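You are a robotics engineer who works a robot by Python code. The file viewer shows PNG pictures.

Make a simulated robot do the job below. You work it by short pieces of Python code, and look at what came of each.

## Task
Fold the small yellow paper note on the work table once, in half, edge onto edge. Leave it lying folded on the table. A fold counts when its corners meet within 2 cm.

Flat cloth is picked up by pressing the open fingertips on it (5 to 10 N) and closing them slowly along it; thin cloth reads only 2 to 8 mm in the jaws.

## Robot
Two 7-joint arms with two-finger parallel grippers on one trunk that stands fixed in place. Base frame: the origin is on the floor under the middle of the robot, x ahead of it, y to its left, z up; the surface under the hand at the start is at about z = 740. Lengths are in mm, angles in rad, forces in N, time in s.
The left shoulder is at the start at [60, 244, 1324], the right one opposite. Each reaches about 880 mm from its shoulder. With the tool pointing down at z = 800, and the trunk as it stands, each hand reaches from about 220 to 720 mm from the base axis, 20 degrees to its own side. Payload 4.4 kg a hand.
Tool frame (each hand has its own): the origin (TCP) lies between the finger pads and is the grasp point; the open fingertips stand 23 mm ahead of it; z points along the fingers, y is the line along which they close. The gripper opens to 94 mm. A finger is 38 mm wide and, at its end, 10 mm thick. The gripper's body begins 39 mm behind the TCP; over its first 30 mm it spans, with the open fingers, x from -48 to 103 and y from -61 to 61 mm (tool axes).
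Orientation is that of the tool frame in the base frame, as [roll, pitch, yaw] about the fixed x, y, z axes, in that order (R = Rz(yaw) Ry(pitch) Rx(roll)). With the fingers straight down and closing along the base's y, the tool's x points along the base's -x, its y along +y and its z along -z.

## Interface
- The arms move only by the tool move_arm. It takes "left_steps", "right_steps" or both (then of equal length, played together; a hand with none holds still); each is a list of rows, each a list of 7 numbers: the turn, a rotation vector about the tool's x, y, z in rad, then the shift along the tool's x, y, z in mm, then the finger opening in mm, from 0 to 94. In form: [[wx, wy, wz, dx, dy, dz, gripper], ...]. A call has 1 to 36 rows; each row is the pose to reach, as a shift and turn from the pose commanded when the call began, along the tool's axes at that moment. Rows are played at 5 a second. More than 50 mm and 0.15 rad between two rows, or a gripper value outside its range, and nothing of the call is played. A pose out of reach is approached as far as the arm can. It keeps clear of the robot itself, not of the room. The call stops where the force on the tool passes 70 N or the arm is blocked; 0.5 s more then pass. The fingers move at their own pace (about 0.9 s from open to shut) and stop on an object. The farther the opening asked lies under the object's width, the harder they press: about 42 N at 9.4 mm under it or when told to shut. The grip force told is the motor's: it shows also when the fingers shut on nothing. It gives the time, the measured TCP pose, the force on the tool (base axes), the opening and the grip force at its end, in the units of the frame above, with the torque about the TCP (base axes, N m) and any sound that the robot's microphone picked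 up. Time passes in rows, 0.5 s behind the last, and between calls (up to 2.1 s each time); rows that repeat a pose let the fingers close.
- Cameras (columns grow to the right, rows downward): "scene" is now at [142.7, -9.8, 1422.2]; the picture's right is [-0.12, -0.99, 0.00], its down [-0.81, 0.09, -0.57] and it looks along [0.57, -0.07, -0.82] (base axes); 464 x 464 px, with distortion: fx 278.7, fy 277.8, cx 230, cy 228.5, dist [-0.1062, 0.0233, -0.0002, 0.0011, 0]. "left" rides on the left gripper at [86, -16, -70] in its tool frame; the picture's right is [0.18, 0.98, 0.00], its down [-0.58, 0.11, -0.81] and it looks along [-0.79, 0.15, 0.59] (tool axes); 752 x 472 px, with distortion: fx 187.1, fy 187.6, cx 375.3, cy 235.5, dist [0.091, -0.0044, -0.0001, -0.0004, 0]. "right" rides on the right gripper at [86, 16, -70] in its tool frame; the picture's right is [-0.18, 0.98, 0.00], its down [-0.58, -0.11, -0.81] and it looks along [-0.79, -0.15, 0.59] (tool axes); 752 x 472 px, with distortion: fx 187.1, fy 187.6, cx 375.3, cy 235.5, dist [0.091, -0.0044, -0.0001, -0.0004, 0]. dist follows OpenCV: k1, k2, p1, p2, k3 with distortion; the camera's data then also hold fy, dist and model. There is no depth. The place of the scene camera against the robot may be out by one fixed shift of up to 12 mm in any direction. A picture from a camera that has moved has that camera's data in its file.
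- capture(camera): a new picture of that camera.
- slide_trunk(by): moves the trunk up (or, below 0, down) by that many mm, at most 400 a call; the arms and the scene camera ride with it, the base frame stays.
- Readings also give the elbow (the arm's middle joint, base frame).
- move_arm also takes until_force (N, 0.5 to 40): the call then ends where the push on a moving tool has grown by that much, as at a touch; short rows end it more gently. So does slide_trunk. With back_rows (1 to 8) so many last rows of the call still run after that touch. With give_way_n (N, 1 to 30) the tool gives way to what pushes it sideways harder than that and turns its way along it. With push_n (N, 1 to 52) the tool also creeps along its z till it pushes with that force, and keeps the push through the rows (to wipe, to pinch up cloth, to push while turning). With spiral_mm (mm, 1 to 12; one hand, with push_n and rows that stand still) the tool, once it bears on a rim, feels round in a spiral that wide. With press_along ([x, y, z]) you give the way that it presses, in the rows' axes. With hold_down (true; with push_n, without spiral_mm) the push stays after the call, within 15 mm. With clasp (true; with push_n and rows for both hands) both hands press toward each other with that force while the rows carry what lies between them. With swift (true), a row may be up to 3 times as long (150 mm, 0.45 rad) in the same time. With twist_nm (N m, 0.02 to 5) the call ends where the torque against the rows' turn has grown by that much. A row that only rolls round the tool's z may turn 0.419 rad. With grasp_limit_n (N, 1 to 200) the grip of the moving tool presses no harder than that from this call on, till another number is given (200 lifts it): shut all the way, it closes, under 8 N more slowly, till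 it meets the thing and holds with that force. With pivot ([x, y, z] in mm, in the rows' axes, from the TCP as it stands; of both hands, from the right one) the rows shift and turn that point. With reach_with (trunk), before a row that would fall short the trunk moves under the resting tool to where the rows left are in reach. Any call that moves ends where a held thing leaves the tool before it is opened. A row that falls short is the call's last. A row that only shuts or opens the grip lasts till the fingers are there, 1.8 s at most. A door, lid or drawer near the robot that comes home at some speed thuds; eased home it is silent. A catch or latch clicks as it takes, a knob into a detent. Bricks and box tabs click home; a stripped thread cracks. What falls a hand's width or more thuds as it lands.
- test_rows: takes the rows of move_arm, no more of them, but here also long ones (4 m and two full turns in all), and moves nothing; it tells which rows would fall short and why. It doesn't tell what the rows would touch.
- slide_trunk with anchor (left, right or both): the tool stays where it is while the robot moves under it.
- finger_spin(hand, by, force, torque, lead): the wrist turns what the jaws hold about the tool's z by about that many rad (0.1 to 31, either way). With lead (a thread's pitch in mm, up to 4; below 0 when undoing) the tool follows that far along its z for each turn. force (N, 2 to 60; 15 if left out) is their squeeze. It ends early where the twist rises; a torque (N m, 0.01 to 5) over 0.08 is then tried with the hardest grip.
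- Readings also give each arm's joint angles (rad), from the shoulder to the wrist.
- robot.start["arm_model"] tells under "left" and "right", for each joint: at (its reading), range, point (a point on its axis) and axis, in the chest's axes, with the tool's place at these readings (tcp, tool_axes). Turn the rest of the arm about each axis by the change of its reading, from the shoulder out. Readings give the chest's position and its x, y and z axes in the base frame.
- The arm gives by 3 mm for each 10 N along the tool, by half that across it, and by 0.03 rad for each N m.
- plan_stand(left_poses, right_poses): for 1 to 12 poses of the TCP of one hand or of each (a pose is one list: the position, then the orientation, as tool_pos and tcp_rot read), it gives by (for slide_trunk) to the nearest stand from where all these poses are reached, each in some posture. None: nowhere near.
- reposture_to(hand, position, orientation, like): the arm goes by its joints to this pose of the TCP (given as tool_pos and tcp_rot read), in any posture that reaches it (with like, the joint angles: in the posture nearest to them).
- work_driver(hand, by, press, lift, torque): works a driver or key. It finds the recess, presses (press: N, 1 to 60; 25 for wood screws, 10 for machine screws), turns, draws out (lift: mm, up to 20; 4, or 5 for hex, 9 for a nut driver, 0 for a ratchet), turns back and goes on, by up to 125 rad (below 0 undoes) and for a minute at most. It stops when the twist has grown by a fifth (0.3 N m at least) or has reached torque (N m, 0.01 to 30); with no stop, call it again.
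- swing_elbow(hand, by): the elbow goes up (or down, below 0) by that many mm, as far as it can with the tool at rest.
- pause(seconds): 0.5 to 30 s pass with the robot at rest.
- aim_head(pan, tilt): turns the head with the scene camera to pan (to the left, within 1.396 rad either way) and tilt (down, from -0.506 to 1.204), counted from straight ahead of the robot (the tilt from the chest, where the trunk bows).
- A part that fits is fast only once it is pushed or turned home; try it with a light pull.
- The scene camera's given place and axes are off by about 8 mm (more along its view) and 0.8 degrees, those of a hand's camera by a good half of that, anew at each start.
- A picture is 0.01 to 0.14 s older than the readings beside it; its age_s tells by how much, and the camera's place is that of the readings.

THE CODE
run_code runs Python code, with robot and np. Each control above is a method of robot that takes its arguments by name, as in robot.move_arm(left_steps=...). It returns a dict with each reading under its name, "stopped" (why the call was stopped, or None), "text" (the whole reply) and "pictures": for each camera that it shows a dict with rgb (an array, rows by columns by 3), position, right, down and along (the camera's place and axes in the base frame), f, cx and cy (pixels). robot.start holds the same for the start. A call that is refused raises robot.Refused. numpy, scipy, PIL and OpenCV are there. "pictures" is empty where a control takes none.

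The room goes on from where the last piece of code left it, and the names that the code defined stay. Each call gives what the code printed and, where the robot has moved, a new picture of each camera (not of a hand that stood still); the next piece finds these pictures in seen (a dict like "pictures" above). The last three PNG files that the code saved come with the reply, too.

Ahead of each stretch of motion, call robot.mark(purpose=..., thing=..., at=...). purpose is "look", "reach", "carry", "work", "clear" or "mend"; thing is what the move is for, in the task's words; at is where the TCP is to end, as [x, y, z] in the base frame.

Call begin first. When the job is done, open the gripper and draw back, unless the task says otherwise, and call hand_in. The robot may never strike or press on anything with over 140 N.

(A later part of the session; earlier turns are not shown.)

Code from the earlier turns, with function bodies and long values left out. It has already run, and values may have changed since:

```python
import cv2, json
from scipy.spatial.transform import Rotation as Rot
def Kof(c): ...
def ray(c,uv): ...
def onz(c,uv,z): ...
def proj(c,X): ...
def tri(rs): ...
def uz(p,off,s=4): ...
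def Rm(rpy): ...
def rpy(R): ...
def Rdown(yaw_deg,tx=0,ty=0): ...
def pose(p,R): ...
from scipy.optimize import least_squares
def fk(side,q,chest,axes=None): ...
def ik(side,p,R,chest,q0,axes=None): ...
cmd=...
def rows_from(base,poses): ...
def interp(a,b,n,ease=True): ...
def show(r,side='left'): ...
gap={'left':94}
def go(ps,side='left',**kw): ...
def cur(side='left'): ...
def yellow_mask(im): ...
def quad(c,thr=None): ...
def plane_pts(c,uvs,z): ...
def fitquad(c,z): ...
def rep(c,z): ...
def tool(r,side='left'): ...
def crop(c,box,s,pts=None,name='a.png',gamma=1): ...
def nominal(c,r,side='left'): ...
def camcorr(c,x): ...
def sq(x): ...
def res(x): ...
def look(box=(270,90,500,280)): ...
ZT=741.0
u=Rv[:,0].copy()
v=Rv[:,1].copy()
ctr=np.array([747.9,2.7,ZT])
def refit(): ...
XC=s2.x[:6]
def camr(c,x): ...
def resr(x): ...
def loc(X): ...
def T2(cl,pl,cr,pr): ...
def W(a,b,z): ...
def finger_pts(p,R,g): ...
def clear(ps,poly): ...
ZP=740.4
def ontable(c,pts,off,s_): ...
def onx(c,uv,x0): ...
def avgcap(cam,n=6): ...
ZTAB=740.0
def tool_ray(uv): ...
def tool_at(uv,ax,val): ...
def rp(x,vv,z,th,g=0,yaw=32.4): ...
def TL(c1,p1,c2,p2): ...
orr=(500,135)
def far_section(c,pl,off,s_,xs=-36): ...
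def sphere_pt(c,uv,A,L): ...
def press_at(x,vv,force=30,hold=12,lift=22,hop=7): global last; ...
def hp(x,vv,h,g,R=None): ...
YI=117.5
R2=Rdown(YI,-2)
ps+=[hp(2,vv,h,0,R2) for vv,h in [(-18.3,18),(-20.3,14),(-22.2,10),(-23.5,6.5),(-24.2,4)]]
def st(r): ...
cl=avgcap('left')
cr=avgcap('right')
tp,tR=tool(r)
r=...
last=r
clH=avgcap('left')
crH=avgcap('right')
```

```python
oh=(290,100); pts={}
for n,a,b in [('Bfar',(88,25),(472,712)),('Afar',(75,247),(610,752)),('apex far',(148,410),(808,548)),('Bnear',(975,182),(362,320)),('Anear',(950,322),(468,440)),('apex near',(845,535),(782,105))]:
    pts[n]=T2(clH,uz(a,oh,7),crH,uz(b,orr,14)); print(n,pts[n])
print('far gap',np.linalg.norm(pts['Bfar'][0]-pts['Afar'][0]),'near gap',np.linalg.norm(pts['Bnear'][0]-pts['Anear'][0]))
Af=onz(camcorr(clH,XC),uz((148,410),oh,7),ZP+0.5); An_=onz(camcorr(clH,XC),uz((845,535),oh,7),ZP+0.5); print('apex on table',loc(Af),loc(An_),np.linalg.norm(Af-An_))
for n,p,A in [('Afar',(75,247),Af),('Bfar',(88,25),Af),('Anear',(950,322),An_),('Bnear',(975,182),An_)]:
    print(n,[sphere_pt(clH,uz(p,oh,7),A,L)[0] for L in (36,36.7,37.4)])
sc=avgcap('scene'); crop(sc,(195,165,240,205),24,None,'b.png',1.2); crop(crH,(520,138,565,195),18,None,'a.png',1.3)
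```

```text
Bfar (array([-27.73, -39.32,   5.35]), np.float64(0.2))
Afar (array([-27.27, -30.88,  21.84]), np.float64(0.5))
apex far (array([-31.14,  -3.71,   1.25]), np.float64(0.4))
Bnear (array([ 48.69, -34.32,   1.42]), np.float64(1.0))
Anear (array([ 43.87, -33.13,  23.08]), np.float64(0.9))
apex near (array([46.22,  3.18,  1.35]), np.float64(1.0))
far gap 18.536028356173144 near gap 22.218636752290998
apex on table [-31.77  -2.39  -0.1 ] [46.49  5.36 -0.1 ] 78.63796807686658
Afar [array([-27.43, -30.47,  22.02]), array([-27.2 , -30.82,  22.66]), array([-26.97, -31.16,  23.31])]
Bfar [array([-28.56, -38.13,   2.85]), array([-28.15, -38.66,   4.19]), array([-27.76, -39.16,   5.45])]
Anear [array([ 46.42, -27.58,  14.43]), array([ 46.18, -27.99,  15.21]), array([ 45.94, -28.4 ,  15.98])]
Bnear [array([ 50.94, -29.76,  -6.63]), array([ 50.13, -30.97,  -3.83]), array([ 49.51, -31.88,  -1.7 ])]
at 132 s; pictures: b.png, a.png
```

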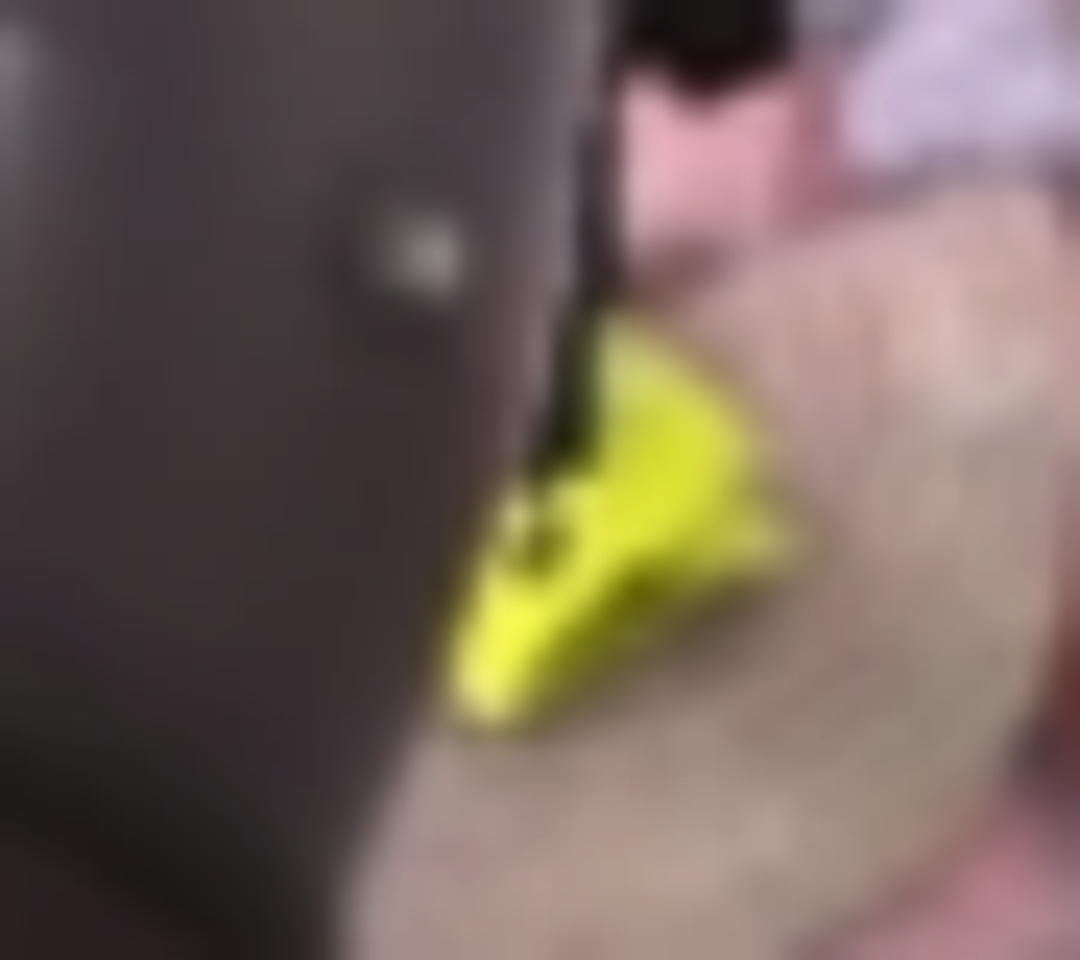

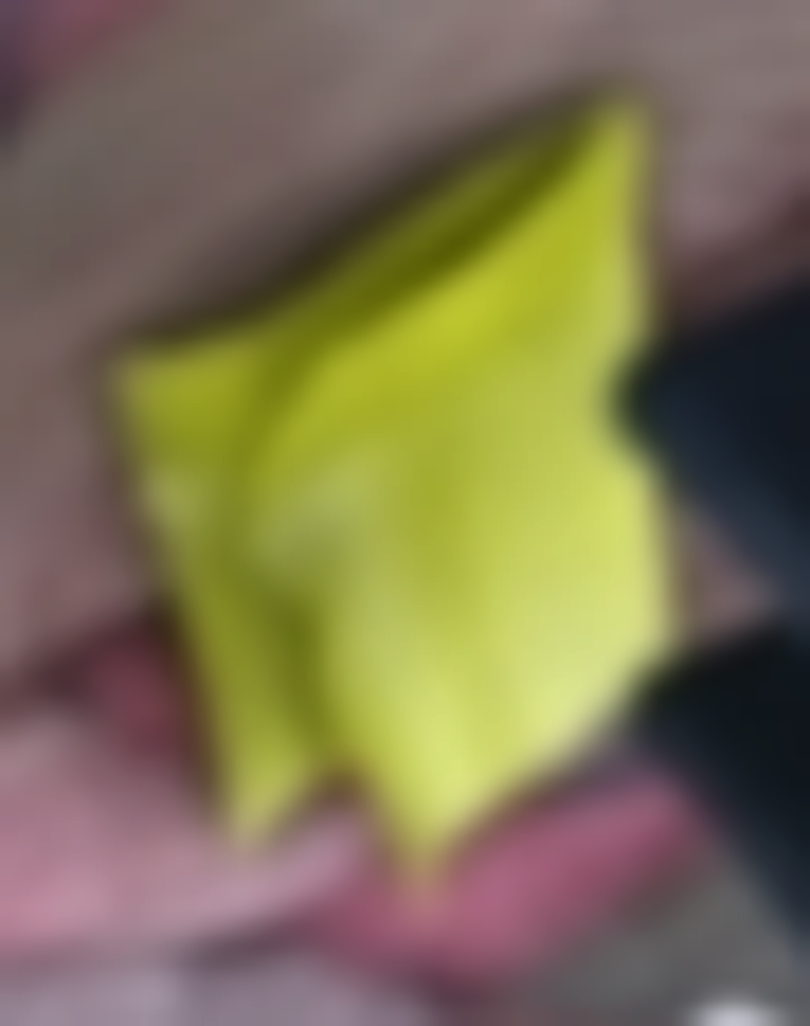

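```python
cmd['left']=tool(last); gap['left']=31.5
mid=(W(16,-6,60),Rdown(72),94); end=(W(14,-12,62),Rdown(27.5),94)
ps=interp(cur(),mid,7); ps=[(p+[0,0,3],R,g) if i<6 else (p,R,g) for i,(p,R,g) in enumerate(ps)]
robot.mark(purpose='clear',thing='yellow paper note',at=[float(a) for a in end[0]])
r=go(ps); clI=avgcap('left')
r=go(interp(cur(),end,7)); last=r; clJ=avgcap('left'); crJ=avgcap('right')
def autobox(c,m=14):
    q=quad(c); return (int(q[:,0].min())-m,int(q[:,1].min())-m,int(q[:,0].max())+m,int(q[:,1].max())+m)
bI,bJ=autobox(clI),autobox(clJ); print(bI,bJ)
crop(clI,bI,9,None,'a.png',1.5); crop(clJ,bJ,9,None,'b.png',1.5); crop(crJ,(520,138,565,195),18,None,'c.png',1.1)
```

```text
t 134.2 stopped None pos [737.1, -11.2, 800.3] rot [-3.141, 0.0, -1.882] F [0.7, 0.4, -0.4] T [0.02, -0.02, -0.02] gap 93.9 gf 0.0 elb [449.3, 148.5, 860.7]
t 136.1 stopped None pos [742.0, -15.2, 803.5] rot [3.137, -0.005, -2.666] F [0.3, 0.9, 0.1] T [0.02, 0.0, -0.02] gap 93.9 gf 0.1 elb [469.5, 174.4, 871.9]
(301, 95, 427, 198) (330, 105, 412, 230)
at 136 s; pictures: scene, left, a.png, b.png, c.png
```

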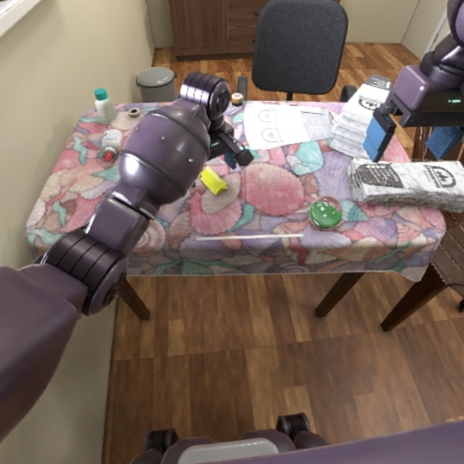

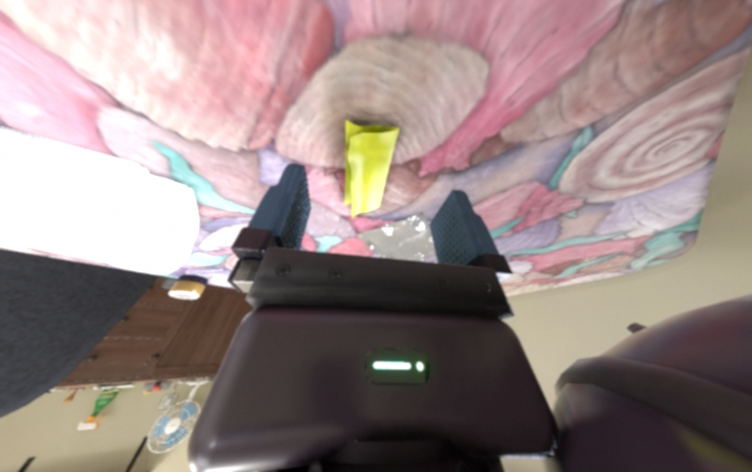

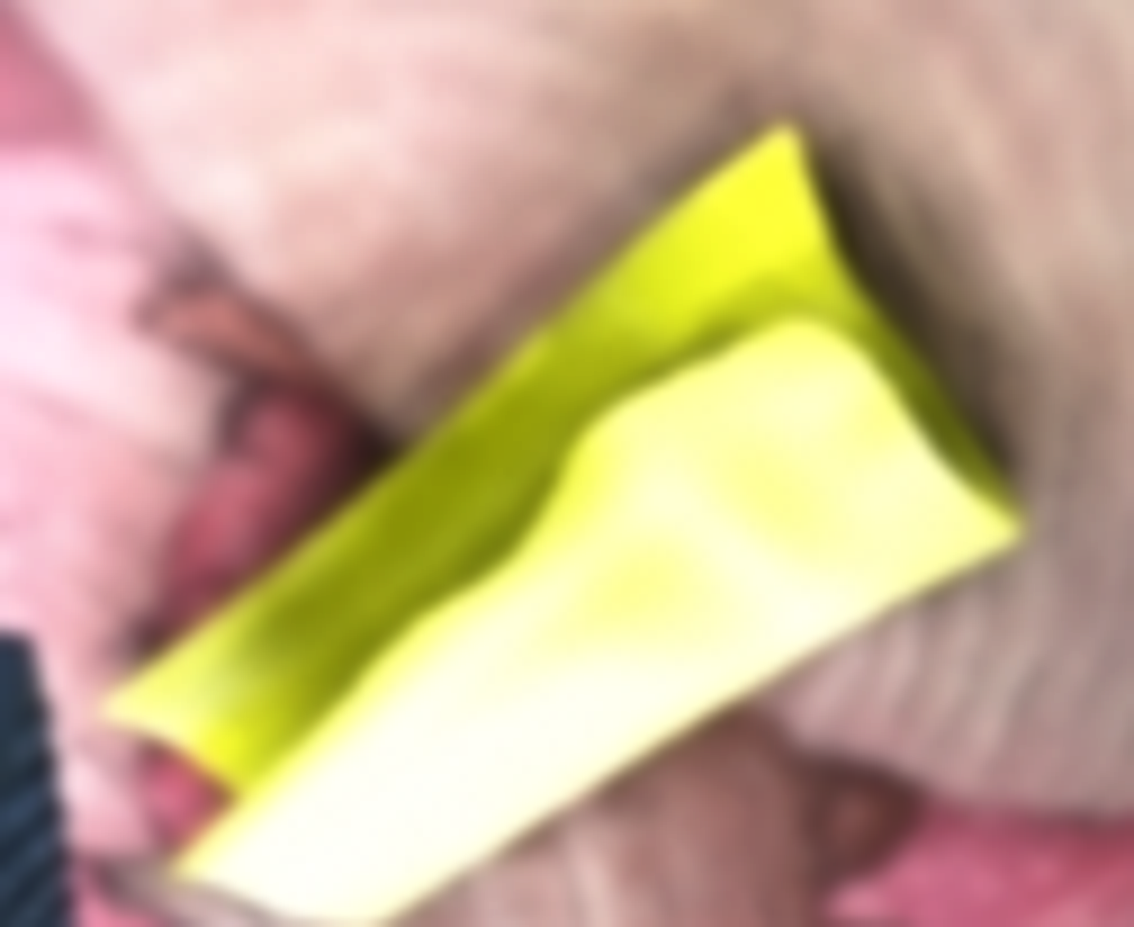

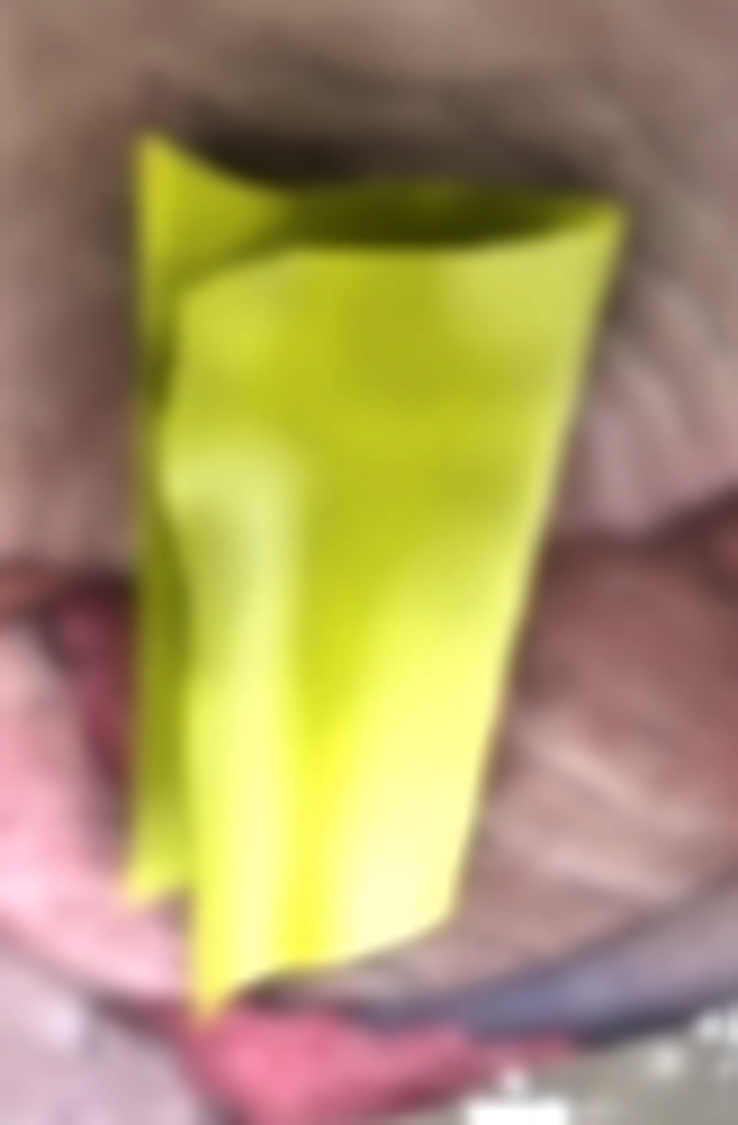

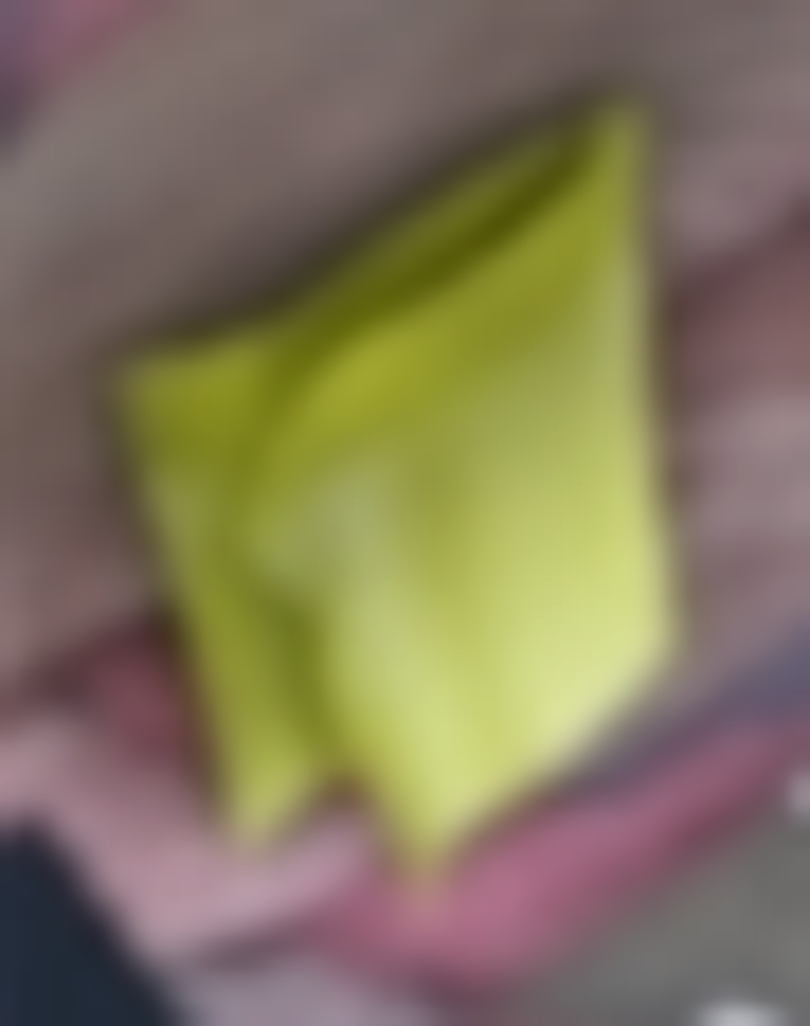

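```python
def ortho(c,ext=110,res=0.5):
    a=np.arange(-ext,ext,res); A,B=np.meshgrid(a+10,a-20)
    X=ctr[None,None]+A[...,None]*u+B[...,None]*v+np.array([0,0,ZTAB-ZT])
    uv=proj(c,X.reshape(-1,3)).reshape(A.shape+(2,)).astype(np.float32)
    im=cv2.remap(c['rgb'],uv[...,0],uv[...,1],cv2.INTER_CUBIC)
    f=c['rgb'].astype(float); bad=((yellow_mask(c['rgb'])>25)|(f.sum(2)<260)|(f[...,2]>f[...,0]+25)).astype(np.uint8); bad[245:]=1
    ok=cv2.remap(1-cv2.dilate(bad,np.ones((7,7),np.uint8)),uv[...,0],uv[...,1],cv2.INTER_NEAREST)
    return im,ok,X,uv
def tie(c1,c2):
    i1,k1,X,uv1=ortho(c1); i2,k2,_,_=ortho(c2); out=[]
    def prep(i):
        f=i.astype(np.float32); return cv2.GaussianBlur(f,(0,0),1.5)-cv2.GaussianBlur(f,(0,0),10)
    g1,g2=prep(i1),prep(i2); h=22;m=10
    for y in range(h+m,440-h-m,16):
        for x in range(h+m,440-h-m,16):
            if k1[y-h:y+h,x-h:x+h].min()==0 or k2[y-h-3:y+h+3,x-h-3:x+h+3].min()==0: continue
            R=cv2.matchTemplate(g2[y-h-m:y+h+m,x-h-m:x+h+m],g1[y-h:y+h,x-h:x+h],cv2.TM_CCOEFF_NORMED)
            _,mx,_,(px,py)=cv2.minMaxLoc(R)
            if mx<0.85 or not(0<px<2*m and 0<py<2*m): continue
            Hs=np.array([[R[py,px+1]+R[py,px-1]-2*mx,(R[py+1,px+1]+R[py-1,px-1]-R[py+1,px-1]-R[py-1,px+1])/4],[0,R[py+1,px]+R[py-1,px]-2*mx]]); Hs[1,0]=Hs[0,1]
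            if np.linalg.eigvalsh(Hs).max()>-0.006: continue
            d=np.array([px-m,py-m])-np.linalg.solve(Hs,[(R[py,px+1]-R[py,px-1])/2,(R[py+1,px]-R[py-1,px])/2])
            out.append((uv1[y,x],proj(c2,X[y,x]+0.5*(d[0]*u+d[1]*v))[0]))
    return np.array(out)
def measure(cams,obs):
    cs=[camcorr(c,XC) for c in cams]; n=len(cs)
    T={(i,j):tie(cs[i],cs[j]) for i in range(n) for j in range(i+1,n)}; print({k:len(t) for k,t in T.items()})
    def mk(x): return [camr(camcorr(c,x[:6]),x[6+6*i:12+6*i]) for i,c in enumerate(cams)]
    def res(x):
        cs=mk(x); out=[(x[:3]-XC[:3])/2,(x[3:6]-XC[3:])/0.005,(x[6:].reshape(-1,6)/[.5,.5,.5,.002,.002,.002]).ravel()]
        for (i,j),t in T.items():
            if len(t): out.append(((plane_pts(cs[i],t[:,0],ZTAB)-plane_pts(cs[j],t[:,1],ZTAB))[:,:2]/0.5).ravel())
        return np.concatenate(out)
    s_=least_squares(res,np.r_[XC,np.zeros(6*n)],loss='soft_l1'); cs=mk(s_.x); print('mount',s_.x[:3],'tie rms mm',np.sqrt(np.mean(s_.fun[6+6*n:]**2))*0.5)
    out={}
    for k,ps in obs.items():
        X,e=tri([ray(c,p) for c,p in zip(cs,ps) if p is not None]); out[k]=loc(X)+[0,0,1]; print(k,out[k],np.array(e))
    for a,b in [('Afar','Bfar'),('Anear','Bnear'),('Afar','Anear'),('Bfar','Bnear'),('Afar','apex far'),('Bfar','apex far'),('Anear','apex near'),('Bnear','apex near'),('apex far','apex near')]:
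        if a in out and b in out: print(a,b,round(float(np.linalg.norm(out[a]-out[b])),1))
    return out,cs
H_=lambda p:uz(p,oh,7); I_=lambda p:uz(p,bI[:2],9); J_=lambda p:uz(p,bJ[:2],9)
M,csM=measure([clH,clI,clJ],{'Bfar':[H_((88,25)),I_((92,712)),J_((124,908))],'Afar':[H_((75,247)),I_((165,876)),J_((197,1033))],'apex far':[H_((148,410)),None,J_((452,918))],
 'Bnear':[H_((975,182)),I_((792,112)),J_((138,122))],'Anear':[H_((950,322)),I_((795,312)),J_((183,292))],'apex near':[H_((845,535)),I_((1035,530)),J_((632,203))]})
```

```text
{(0, 1): 58, (0, 2): 19, (1, 2): 58}
mount [ 4.28 -2.27 -5.3 ] tie rms mm 0.23928101751078096
Bfar [-25.03 -39.34   7.15] [0.18 0.34 0.19]
Afar [-24.37 -30.53  22.97] [0.69 2.   1.43]
apex far [-29.04  -3.82   1.95] [0.07 0.07]
Bnear [ 48.89 -34.11   4.5 ] [0.15 0.17 0.05]
Anear [ 45.66 -30.23  20.06] [0.24 0.37 0.17]
apex near [46.46  1.89  4.4 ] [0.28 0.14 0.15]
Afar Bfar 18.1
Anear Bnear 16.4
Afar Anear 70.1
Bfar Bnear 74.2
Afar apex far 34.3
Bfar apex far 36.1
Anear apex near 35.7
Bnear apex near 36.1
apex far apex near 75.8
at 136 s; pictures: none, as the robot has not moved
```

```python
cH,cI,cJ=csM
Wm=lambda p:W(p[0],p[1],p[2]-1)
crop(cH,(295,98,335,165),14,[Wm(M[k]) for k in ('Afar','Bfar','apex far')],'a.png',2.0)
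crop(cI,(305,160,355,210),18,[Wm(M[k]) for k in ('Afar','Bfar','apex far')],'b.png',2.5)
crop(cJ,(335,190,390,228),18,[Wm(M[k]) for k in ('Afar','Bfar','apex far')],'c.png',1.6)
```

```text
at 136 s; pictures: a.png, b.png, c.png
```

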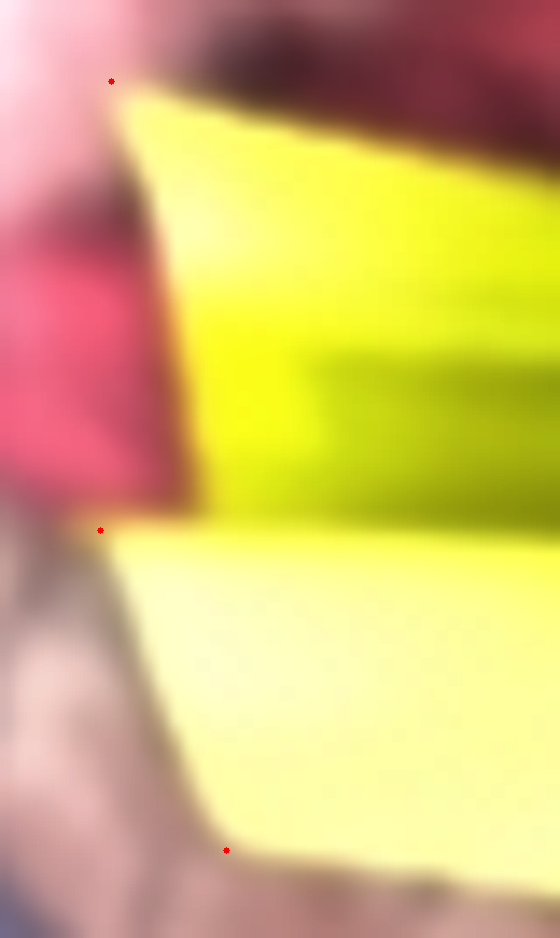

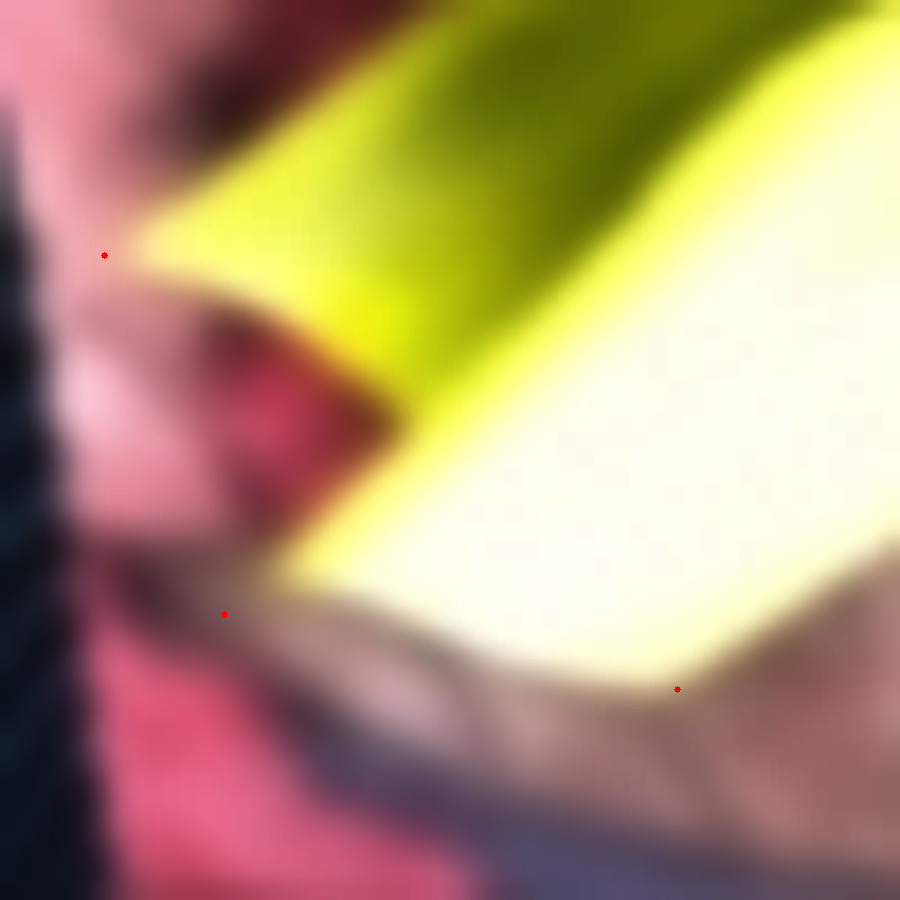

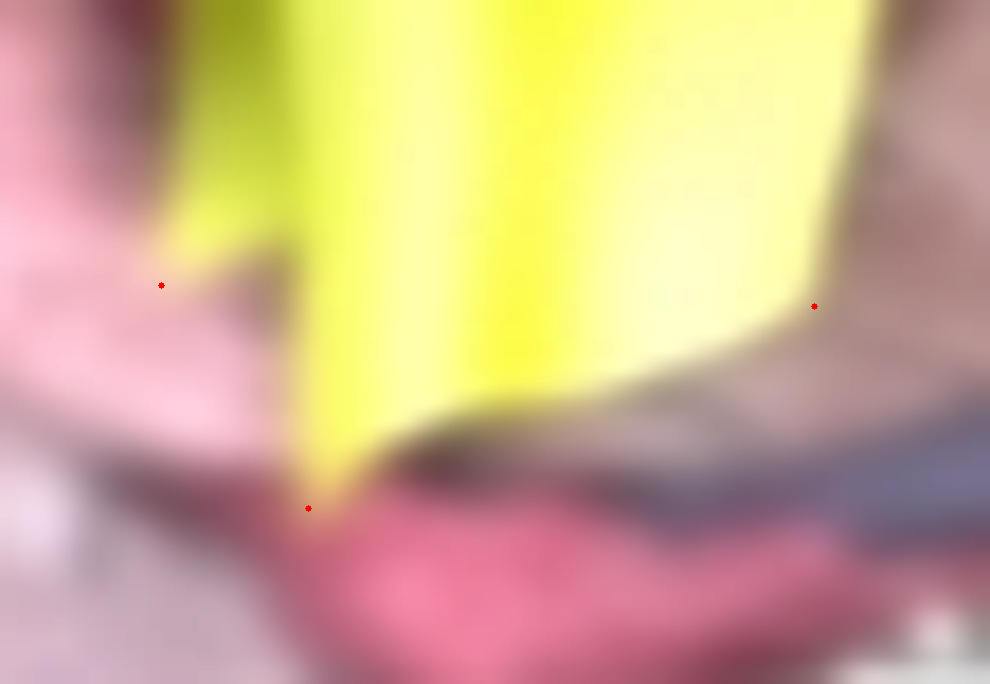

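```python
X,e=tri([ray(cH,uz((58,518),(295,98),14)),ray(cI,uz((205,625),(305,160),18)),ray(cJ,uz((307,555),(335,190),18))]); print('A far, outer pick',loc(X)+[0,0,1],np.array(e),np.linalg.norm(loc(X)+[0,0,1]-M['Bfar']))
YJ=28.4; R3=Rdown(YJ,2)
def hq(x,vv,h,g,R=None):
    R=R3 if R is None else R
    return (W(x,vv,h+ZTAB-ZT)-R@np.array([0,(g/2+7),23]),R,g)
cmd['left']=tool(last); gap['left']=94
top=hq(-13,-3.5,33,0)
ps=interp(cur(),top,6); ps=[(p,R,g_) for (p,R,g),g_ in zip(ps,(70,45,20,0,0,0))]
ps+=[hq(-13,vv,h,0) for vv,h in [(-3.5,26),(-3.8,19),(-4.5,13),(-5.8,8),(-7,3.8)]]
robot.mark(purpose='mend',thing='yellow paper note',at=[float(a) for a in ps[-1][0]])
r=go(ps)
def sq_(r):
    tp,tR=tool(r); g=r['left_finger_gap']; print('holder',loc(tp+tR@[0,7+g/2,23])+[0,0,1],'sweeper',loc(tp+tR@[0,-9-g/2,23])+[0,0,1],'F tool',tR.T@r['left_force'],'T tool',tR.T@r['left_ft_torque'],'tilt',Rot.from_matrix(Rdown(YJ).T@tR).as_rotvec(degrees=True))
sq_(r)
r=robot.move_arm(left_steps=[[0,0,0,0,0,0,0]]*4,push_n=5,hold_down=True); show(r); last=r; sq_(r)
cl=avgcap('left'); cr=avgcap('right')
crop(cl,(310,95,450,245),7,None,'a.png',1.3); crop(cr,(500,135,580,200),14,None,'b.png',0.7)
```

```text
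A far, outer pick [-25.67 -30.84  23.83] [0.34 0.69 0.91] 18.72666860815067
t 139.0 stopped None pos [766.5, -0.7, 766.7] rot [-3.101, -0.001, -2.643] F [-0.3, 0.4, 1.0] T [0.0, 0.0, -0.01] gap 0.0 gf 26.0 elb [471.4, 181.5, 873.1]
holder [-14.18  -6.96   3.43] sweeper [-12.92 -22.9    4.08] F tool [ 0.07  0.45 -1.02] T tool [-0.    0.    0.01] tilt [ 2.33  0.05 -0.17]
t 140.0 stopped None pos [766.6, -0.4, 764.6] rot [-3.101, 0.0, -2.643] F [-0.6, 0.2, 7.6] T [0.1, 0.11, 0.03] gap 0.0 gf 25.3 elb [471.0, 180.1, 871.5]
holder [-14.45  -6.77   1.33] sweeper [-13.19 -22.7    1.98] F tool [ 0.43  0.15 -7.61] T tool [-0.14  0.05 -0.03] tilt [ 2.33 -0.   -0.17]
at 140 s; pictures: scene, left, a.png, b.png
```

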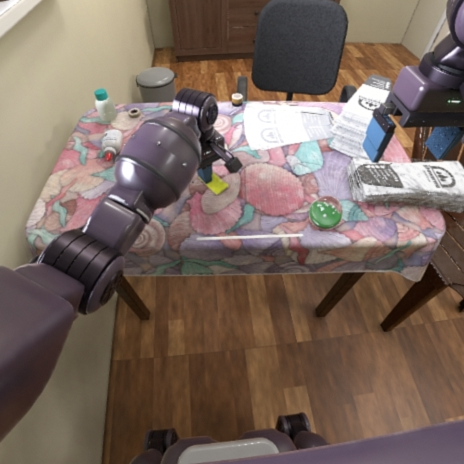

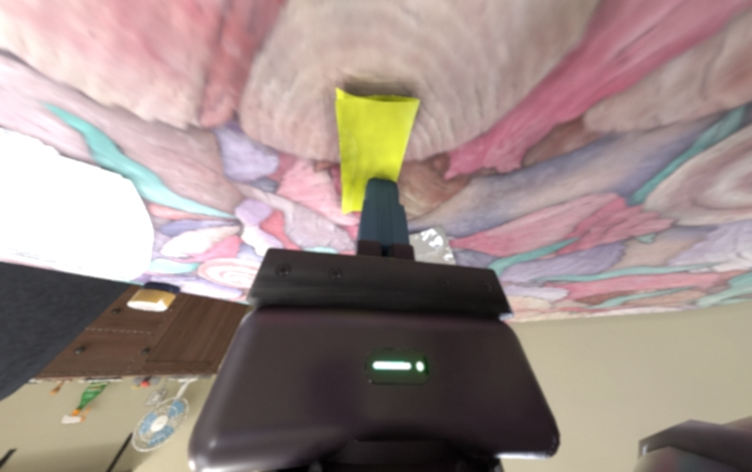

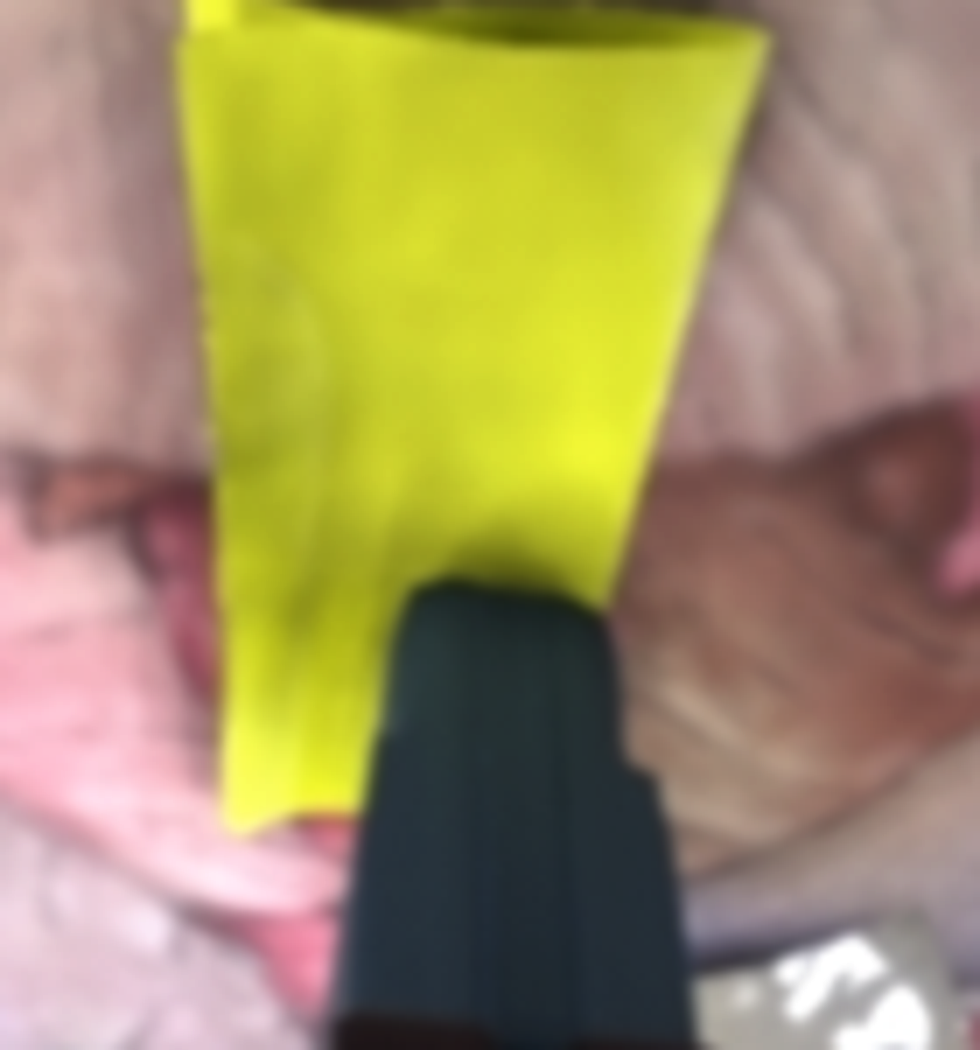

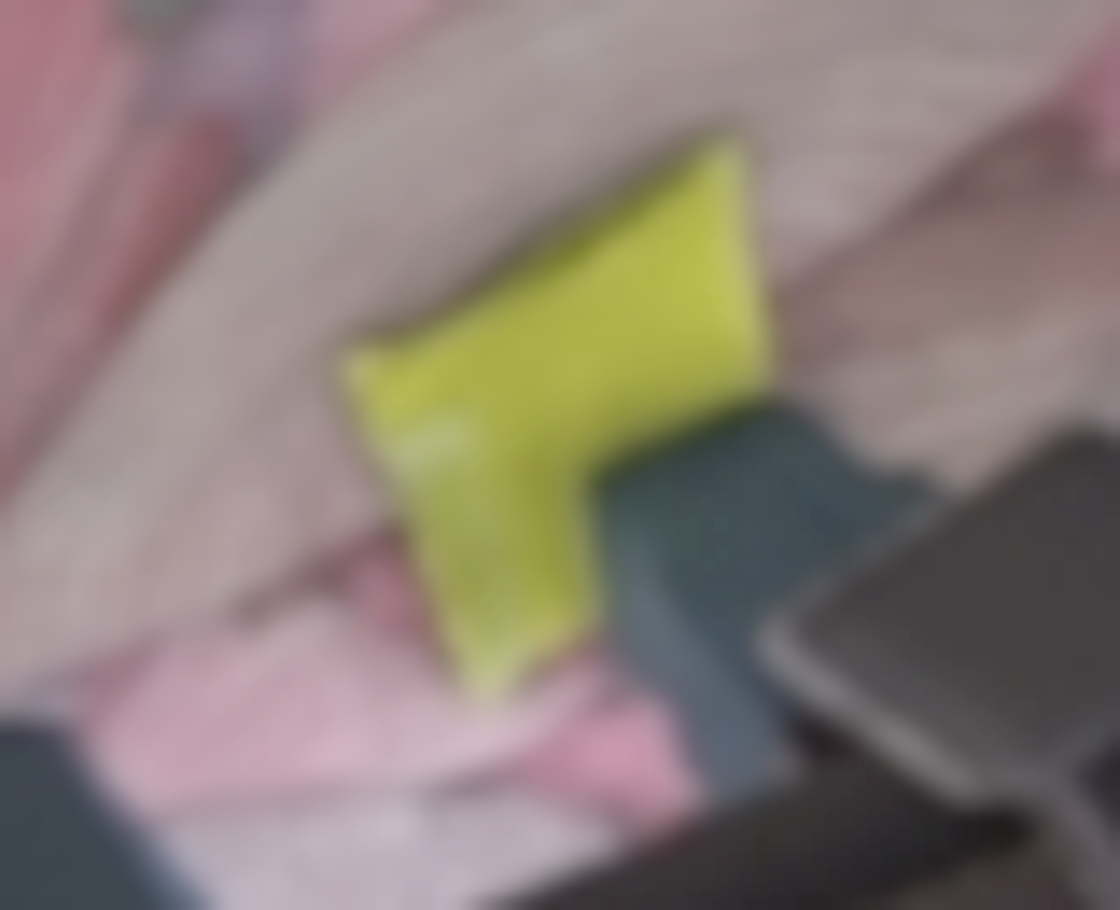

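```python
clK=cl
Ap,Bp,Xp=Wm(np.array([-25.67,-30.84,23.83])),Wm(M['Bfar']),Wm(M['apex far'])
nrm=np.cross(Ap-Xp,Bp-Xp); nrm/=np.linalg.norm(nrm); print('normal',nrm@u,nrm@v,nrm[2])
def onpl(c,uv):
    o,d=ray(c,uv); return (loc(o+d*((Xp-o)@nrm)/(d@nrm))+[0,0,1])[1:]
print('A in J',np.array([onpl(cJ,uz(p,(335,190),18)) for p in [(815,308),(700,365),(600,400),(520,412),(460,417),(400,452),(350,505),(307,555)]]))
print('B in J',np.array([onpl(cJ,uz(p,(335,190),18)) for p in [(160,290),(220,272),(280,245)]]))
print('A in I',np.array([onpl(cI,uz(p,(305,160),18)) for p in [(677,692),(580,688),(480,662),(400,622),(330,602),(270,600),(205,625)]]))
print('B in I',np.array([onpl(cI,uz(p,(305,160),18)) for p in [(104,255),(170,275),(230,295),(300,338),(400,410)]]))
crop(camcorr(clK,XC),(330,190,375,225),22,[Bp],'a.png',1.6)
```

```text
normal -0.9938045294877372 -0.10972515667783524 0.017690312650760452
A in J [[ -3.75   2.13]
 [-10.29   7.77]
 [-15.75  11.4 ]
 [-20.02  13.05]
 [-23.18  13.98]
 [-26.19  17.04]
 [-28.55  21.18]
 [-30.49  24.94]]
B in J [[-39.37   7.57]
 [-36.39   5.61]
 [-33.39   2.92]]
A in I [[ -3.76   2.11]
 [-10.1    7.67]
 [-16.29  11.58]
 [-21.09  13.36]
 [-24.92  15.69]
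 [-27.87  18.45]
 [-30.6   22.74]]
B in I [[-39.36   7.16]
 [-36.25   4.9 ]
 [-33.26   2.86]
 [-29.38   1.57]
 [-23.37   0.31]]
at 140 s; pictures: a.png
```

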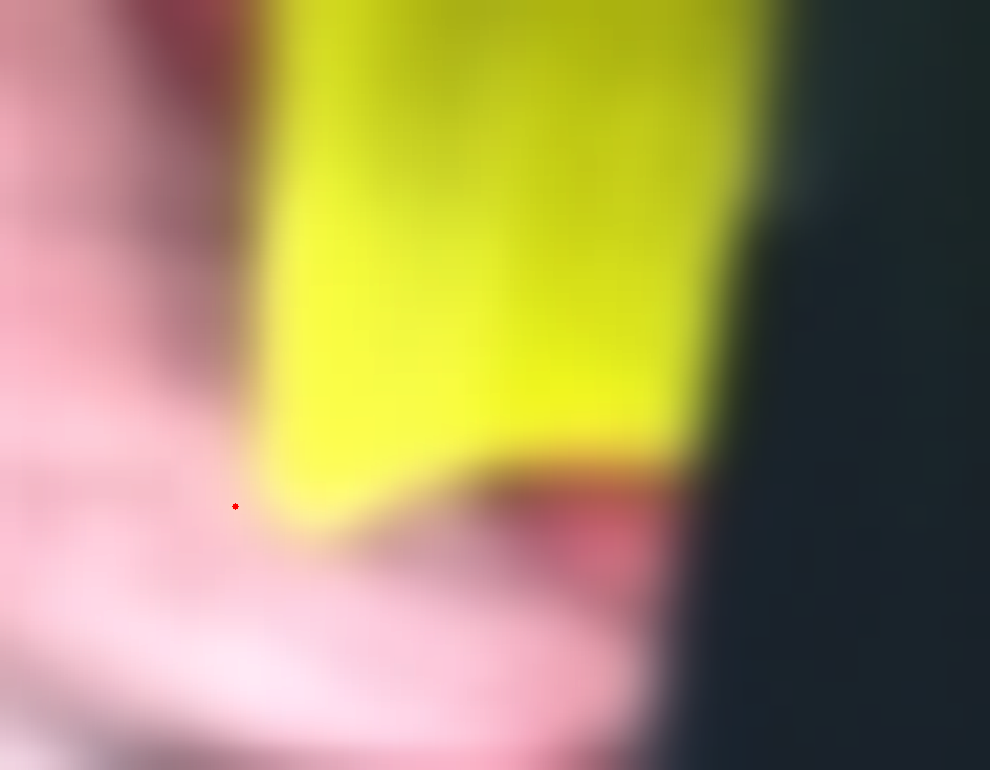

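```python
robot.mark(purpose='work',thing='yellow paper note',at=[766.6,-0.4,764])
r=robot.move_arm(left_steps=[[0.012,0,0,0,0,0,0]]*14,pivot=[0,7,23],push_n=40,hold_down=True); show(r); sq_(r)
cl=avgcap('left',2); crop(cl,(310,80,450,245),6,None,'c.png',1.3)
robot.mark(purpose='clear',thing='yellow paper note',at=[745,-14,803])
r=robot.move_arm(left_steps=[[0,0,0,0,0,-d,0] for d in (6,12,17,22,27,33)]); show(r); sq_(r); last=r
```

```text
t 143.0 stopped None pos [766.6, -0.6, 764.5] rot [-3.095, 0.003, -2.647] F [-4.2, 8.4, 37.8] T [0.32, 0.47, -0.04] gap 0.0 gf 25.4 elb [471.0, 180.1, 871.5]
holder [-14.42  -7.08   1.2 ] sweeper [-13.1  -23.01   1.94] F tool [ -0.4    7.62 -38.2 ] T tool [-0.5   0.26  0.03] tilt [ 2.67 -0.17  0.07]
t 145.3 stopped None pos [766.5, -0.9, 775.6] rot [-3.088, 0.004, -2.642] F [0.8, 0.4, 1.3] T [-0.01, -0.02, -0.01] gap 0.0 gf 24.6 elb [472.1, 180.4, 868.9]
holder [-14.16  -7.44  12.26] sweeper [-12.91 -23.37  13.12] F tool [-0.9  -0.1  -1.29] T tool [ 0.02 -0.01  0.01] tilt [ 3.07 -0.24 -0.22]
at 145 s; pictures: scene, left, c.png
```

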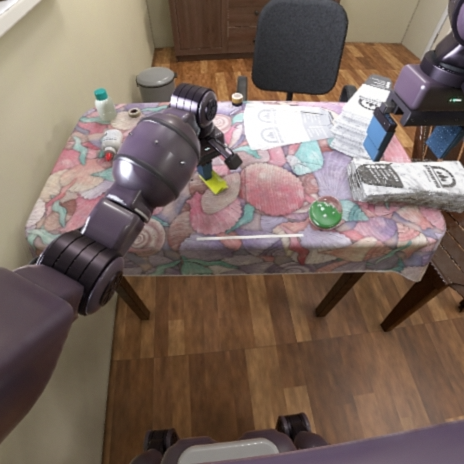

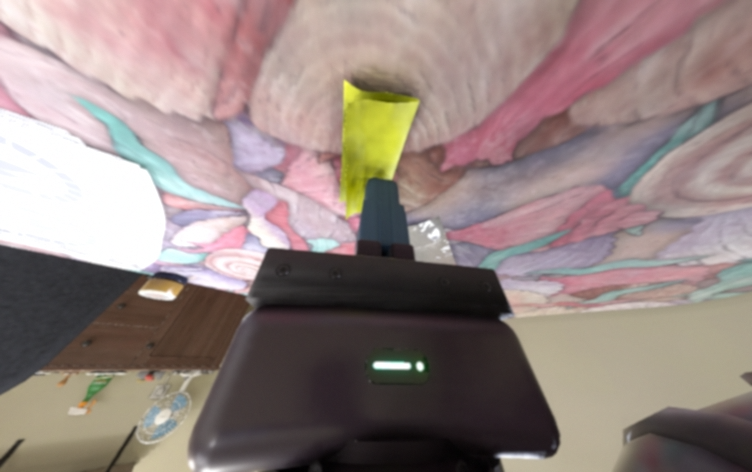

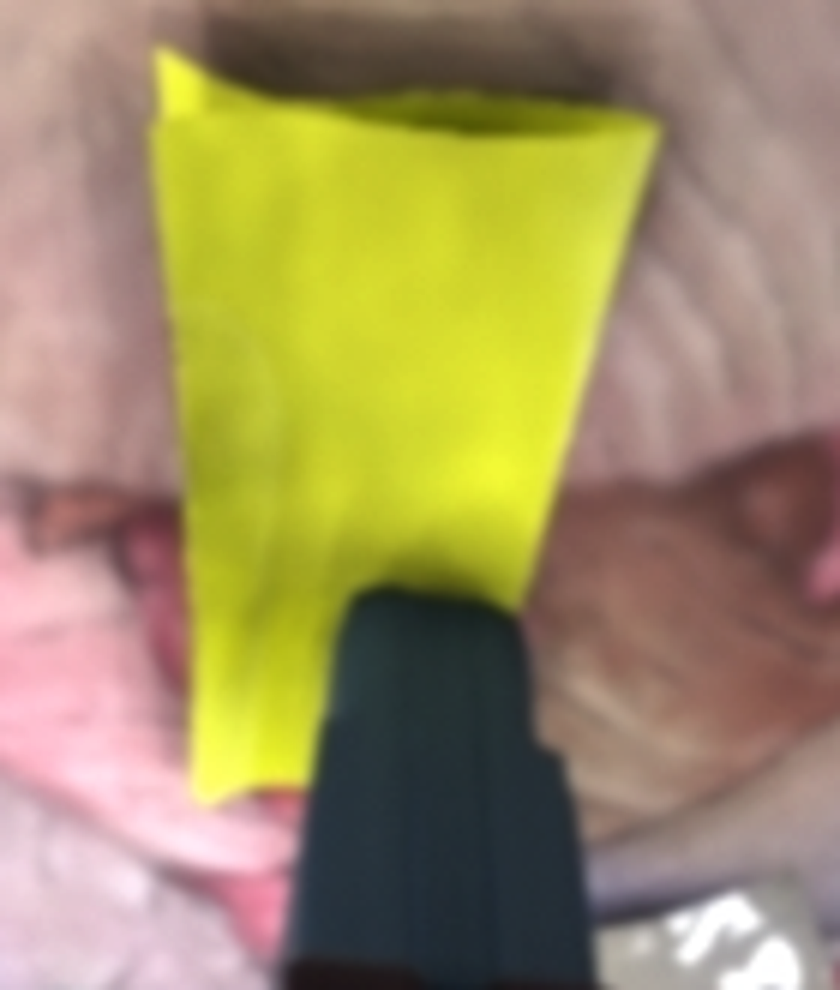

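```python
cmd['left']=tool(last); gap['left']=0
p0,Rr=cmd['left']
tgt=(W(14,-12,66),Rdown(27.5),94)
robot.mark(purpose='clear',thing='yellow paper note',at=[float(x) for x in tgt[0]])
up=(p0+np.array([0,0,27.]),Rr,0)
ps=interp(cur(),up,3)+interp(up,tgt,4)+[tgt]
last=go(ps)
m1=avgcap('left'); m1r=avgcap('right')
box=autobox(m1,18); print(box)
crop(m1,box,7,name='a.png')
crop(m1r,(500,135,580,200),10,name='b.png')
```

```text
t 148.1 stopped None pos [741.8, -13.8, 807.8] rot [3.14, -0.005, -2.664] F [-0.8, 0.2, -0.3] T [0.02, 0.01, 0.01] gap 93.9 gf 0.1 elb [466.9, 172.7, 873.5]
(323, 98, 412, 230)
at 148 s; pictures: scene, left, a.png, b.png
```

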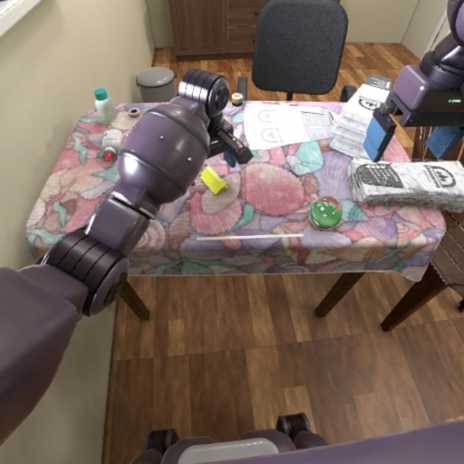

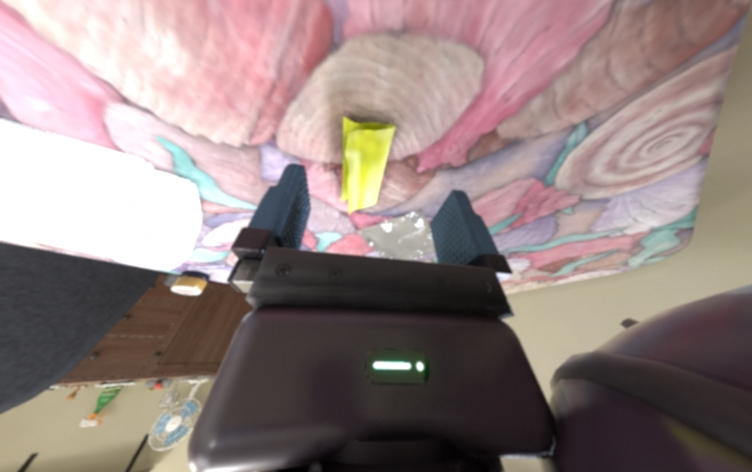

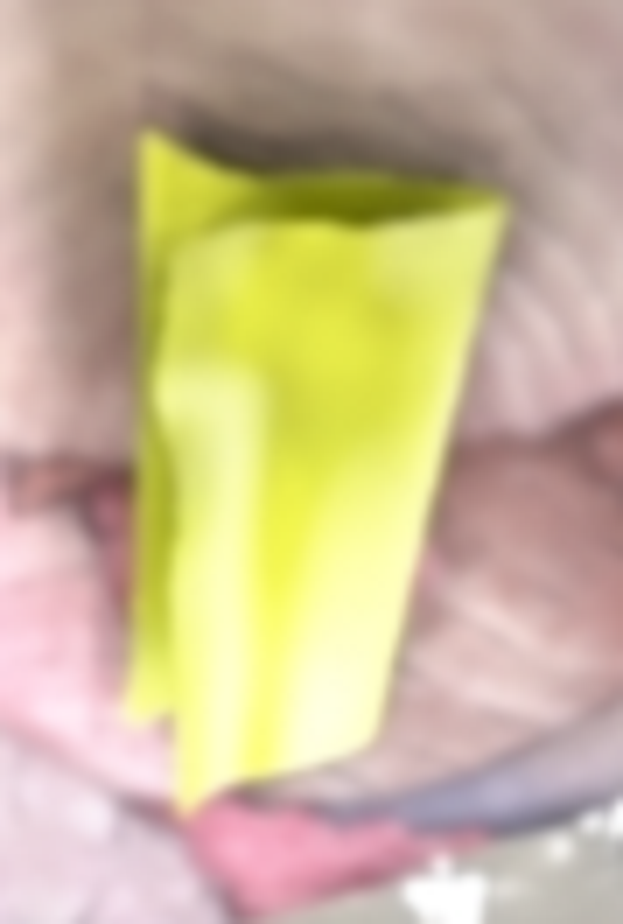

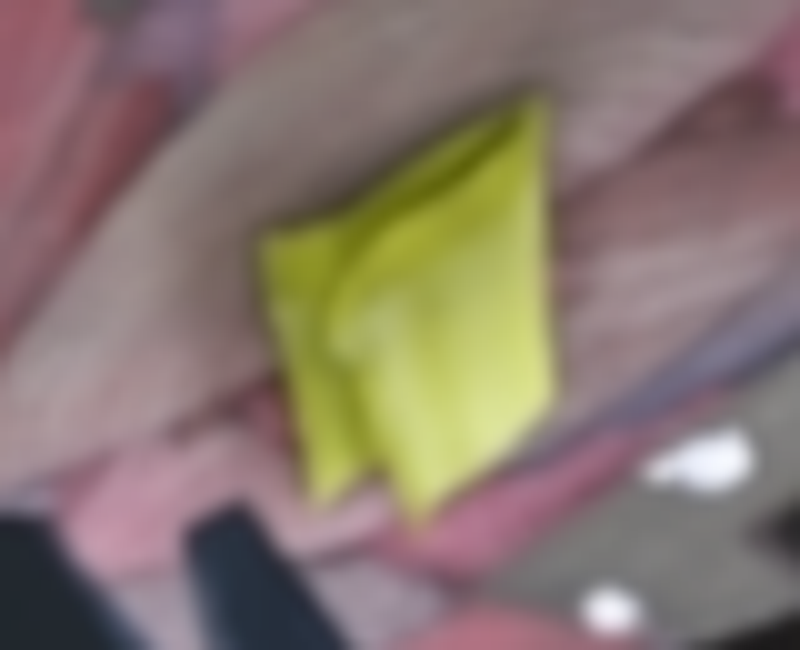

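```python
L={'Bnear':(145,126),'Anear':(175,250),'Bfar':(128,724),'Afar':(182,820),'apex near':(514,199),'apex far':(378,745)}
Rr_={'Bnear':(258,236),'Anear':(325,305),'Bfar':(315,510),'Afar':(418,532),'apex near':(546,90),'apex far':(556,400)}
P={}
for k in L:
    pl=np.array([323,98])+np.array(L[k])/7-0.5; pr=np.array([500,135])+np.array(Rr_[k])/10-0.5
    P[k],e=T2(m1,pl,m1r,pr); print(k,P[k].round(1),e)
for a,b in [('Afar','Bfar'),('Anear','Bnear'),('Afar','Anear'),('Bfar','Bnear'),('Afar','apex far'),('Bfar','apex far'),('Anear','apex near'),('Bnear','apex near'),('apex far','apex near')]:
    print(a,b,np.linalg.norm(P[a]-P[b]).round(1))
sc=avgcap('scene'); crop(sc,(190,155,240,205),16,name='c.png')
```

```text
Bnear [ 47.6 -35.9  -0.9] 0.2
Anear [ 44.7 -33.   17.4] 1.4
Bfar [-29.2 -42.7   0.8] 0.7
Afar [-31.5 -33.3  15.5] 1.7
apex near [43.5  1.4 -2.7] 0.1
apex far [-38.3  -5.4  -6.8] 0.0
Afar Bfar 17.7
Anear Bnear 18.8
Afar Anear 76.3
Bfar Bnear 77.1
Afar apex far 36.3
Bfar apex far 39.1
Anear apex near 39.8
Bnear apex near 37.5
apex far apex near 82.1
at 148 s; pictures: c.png
```

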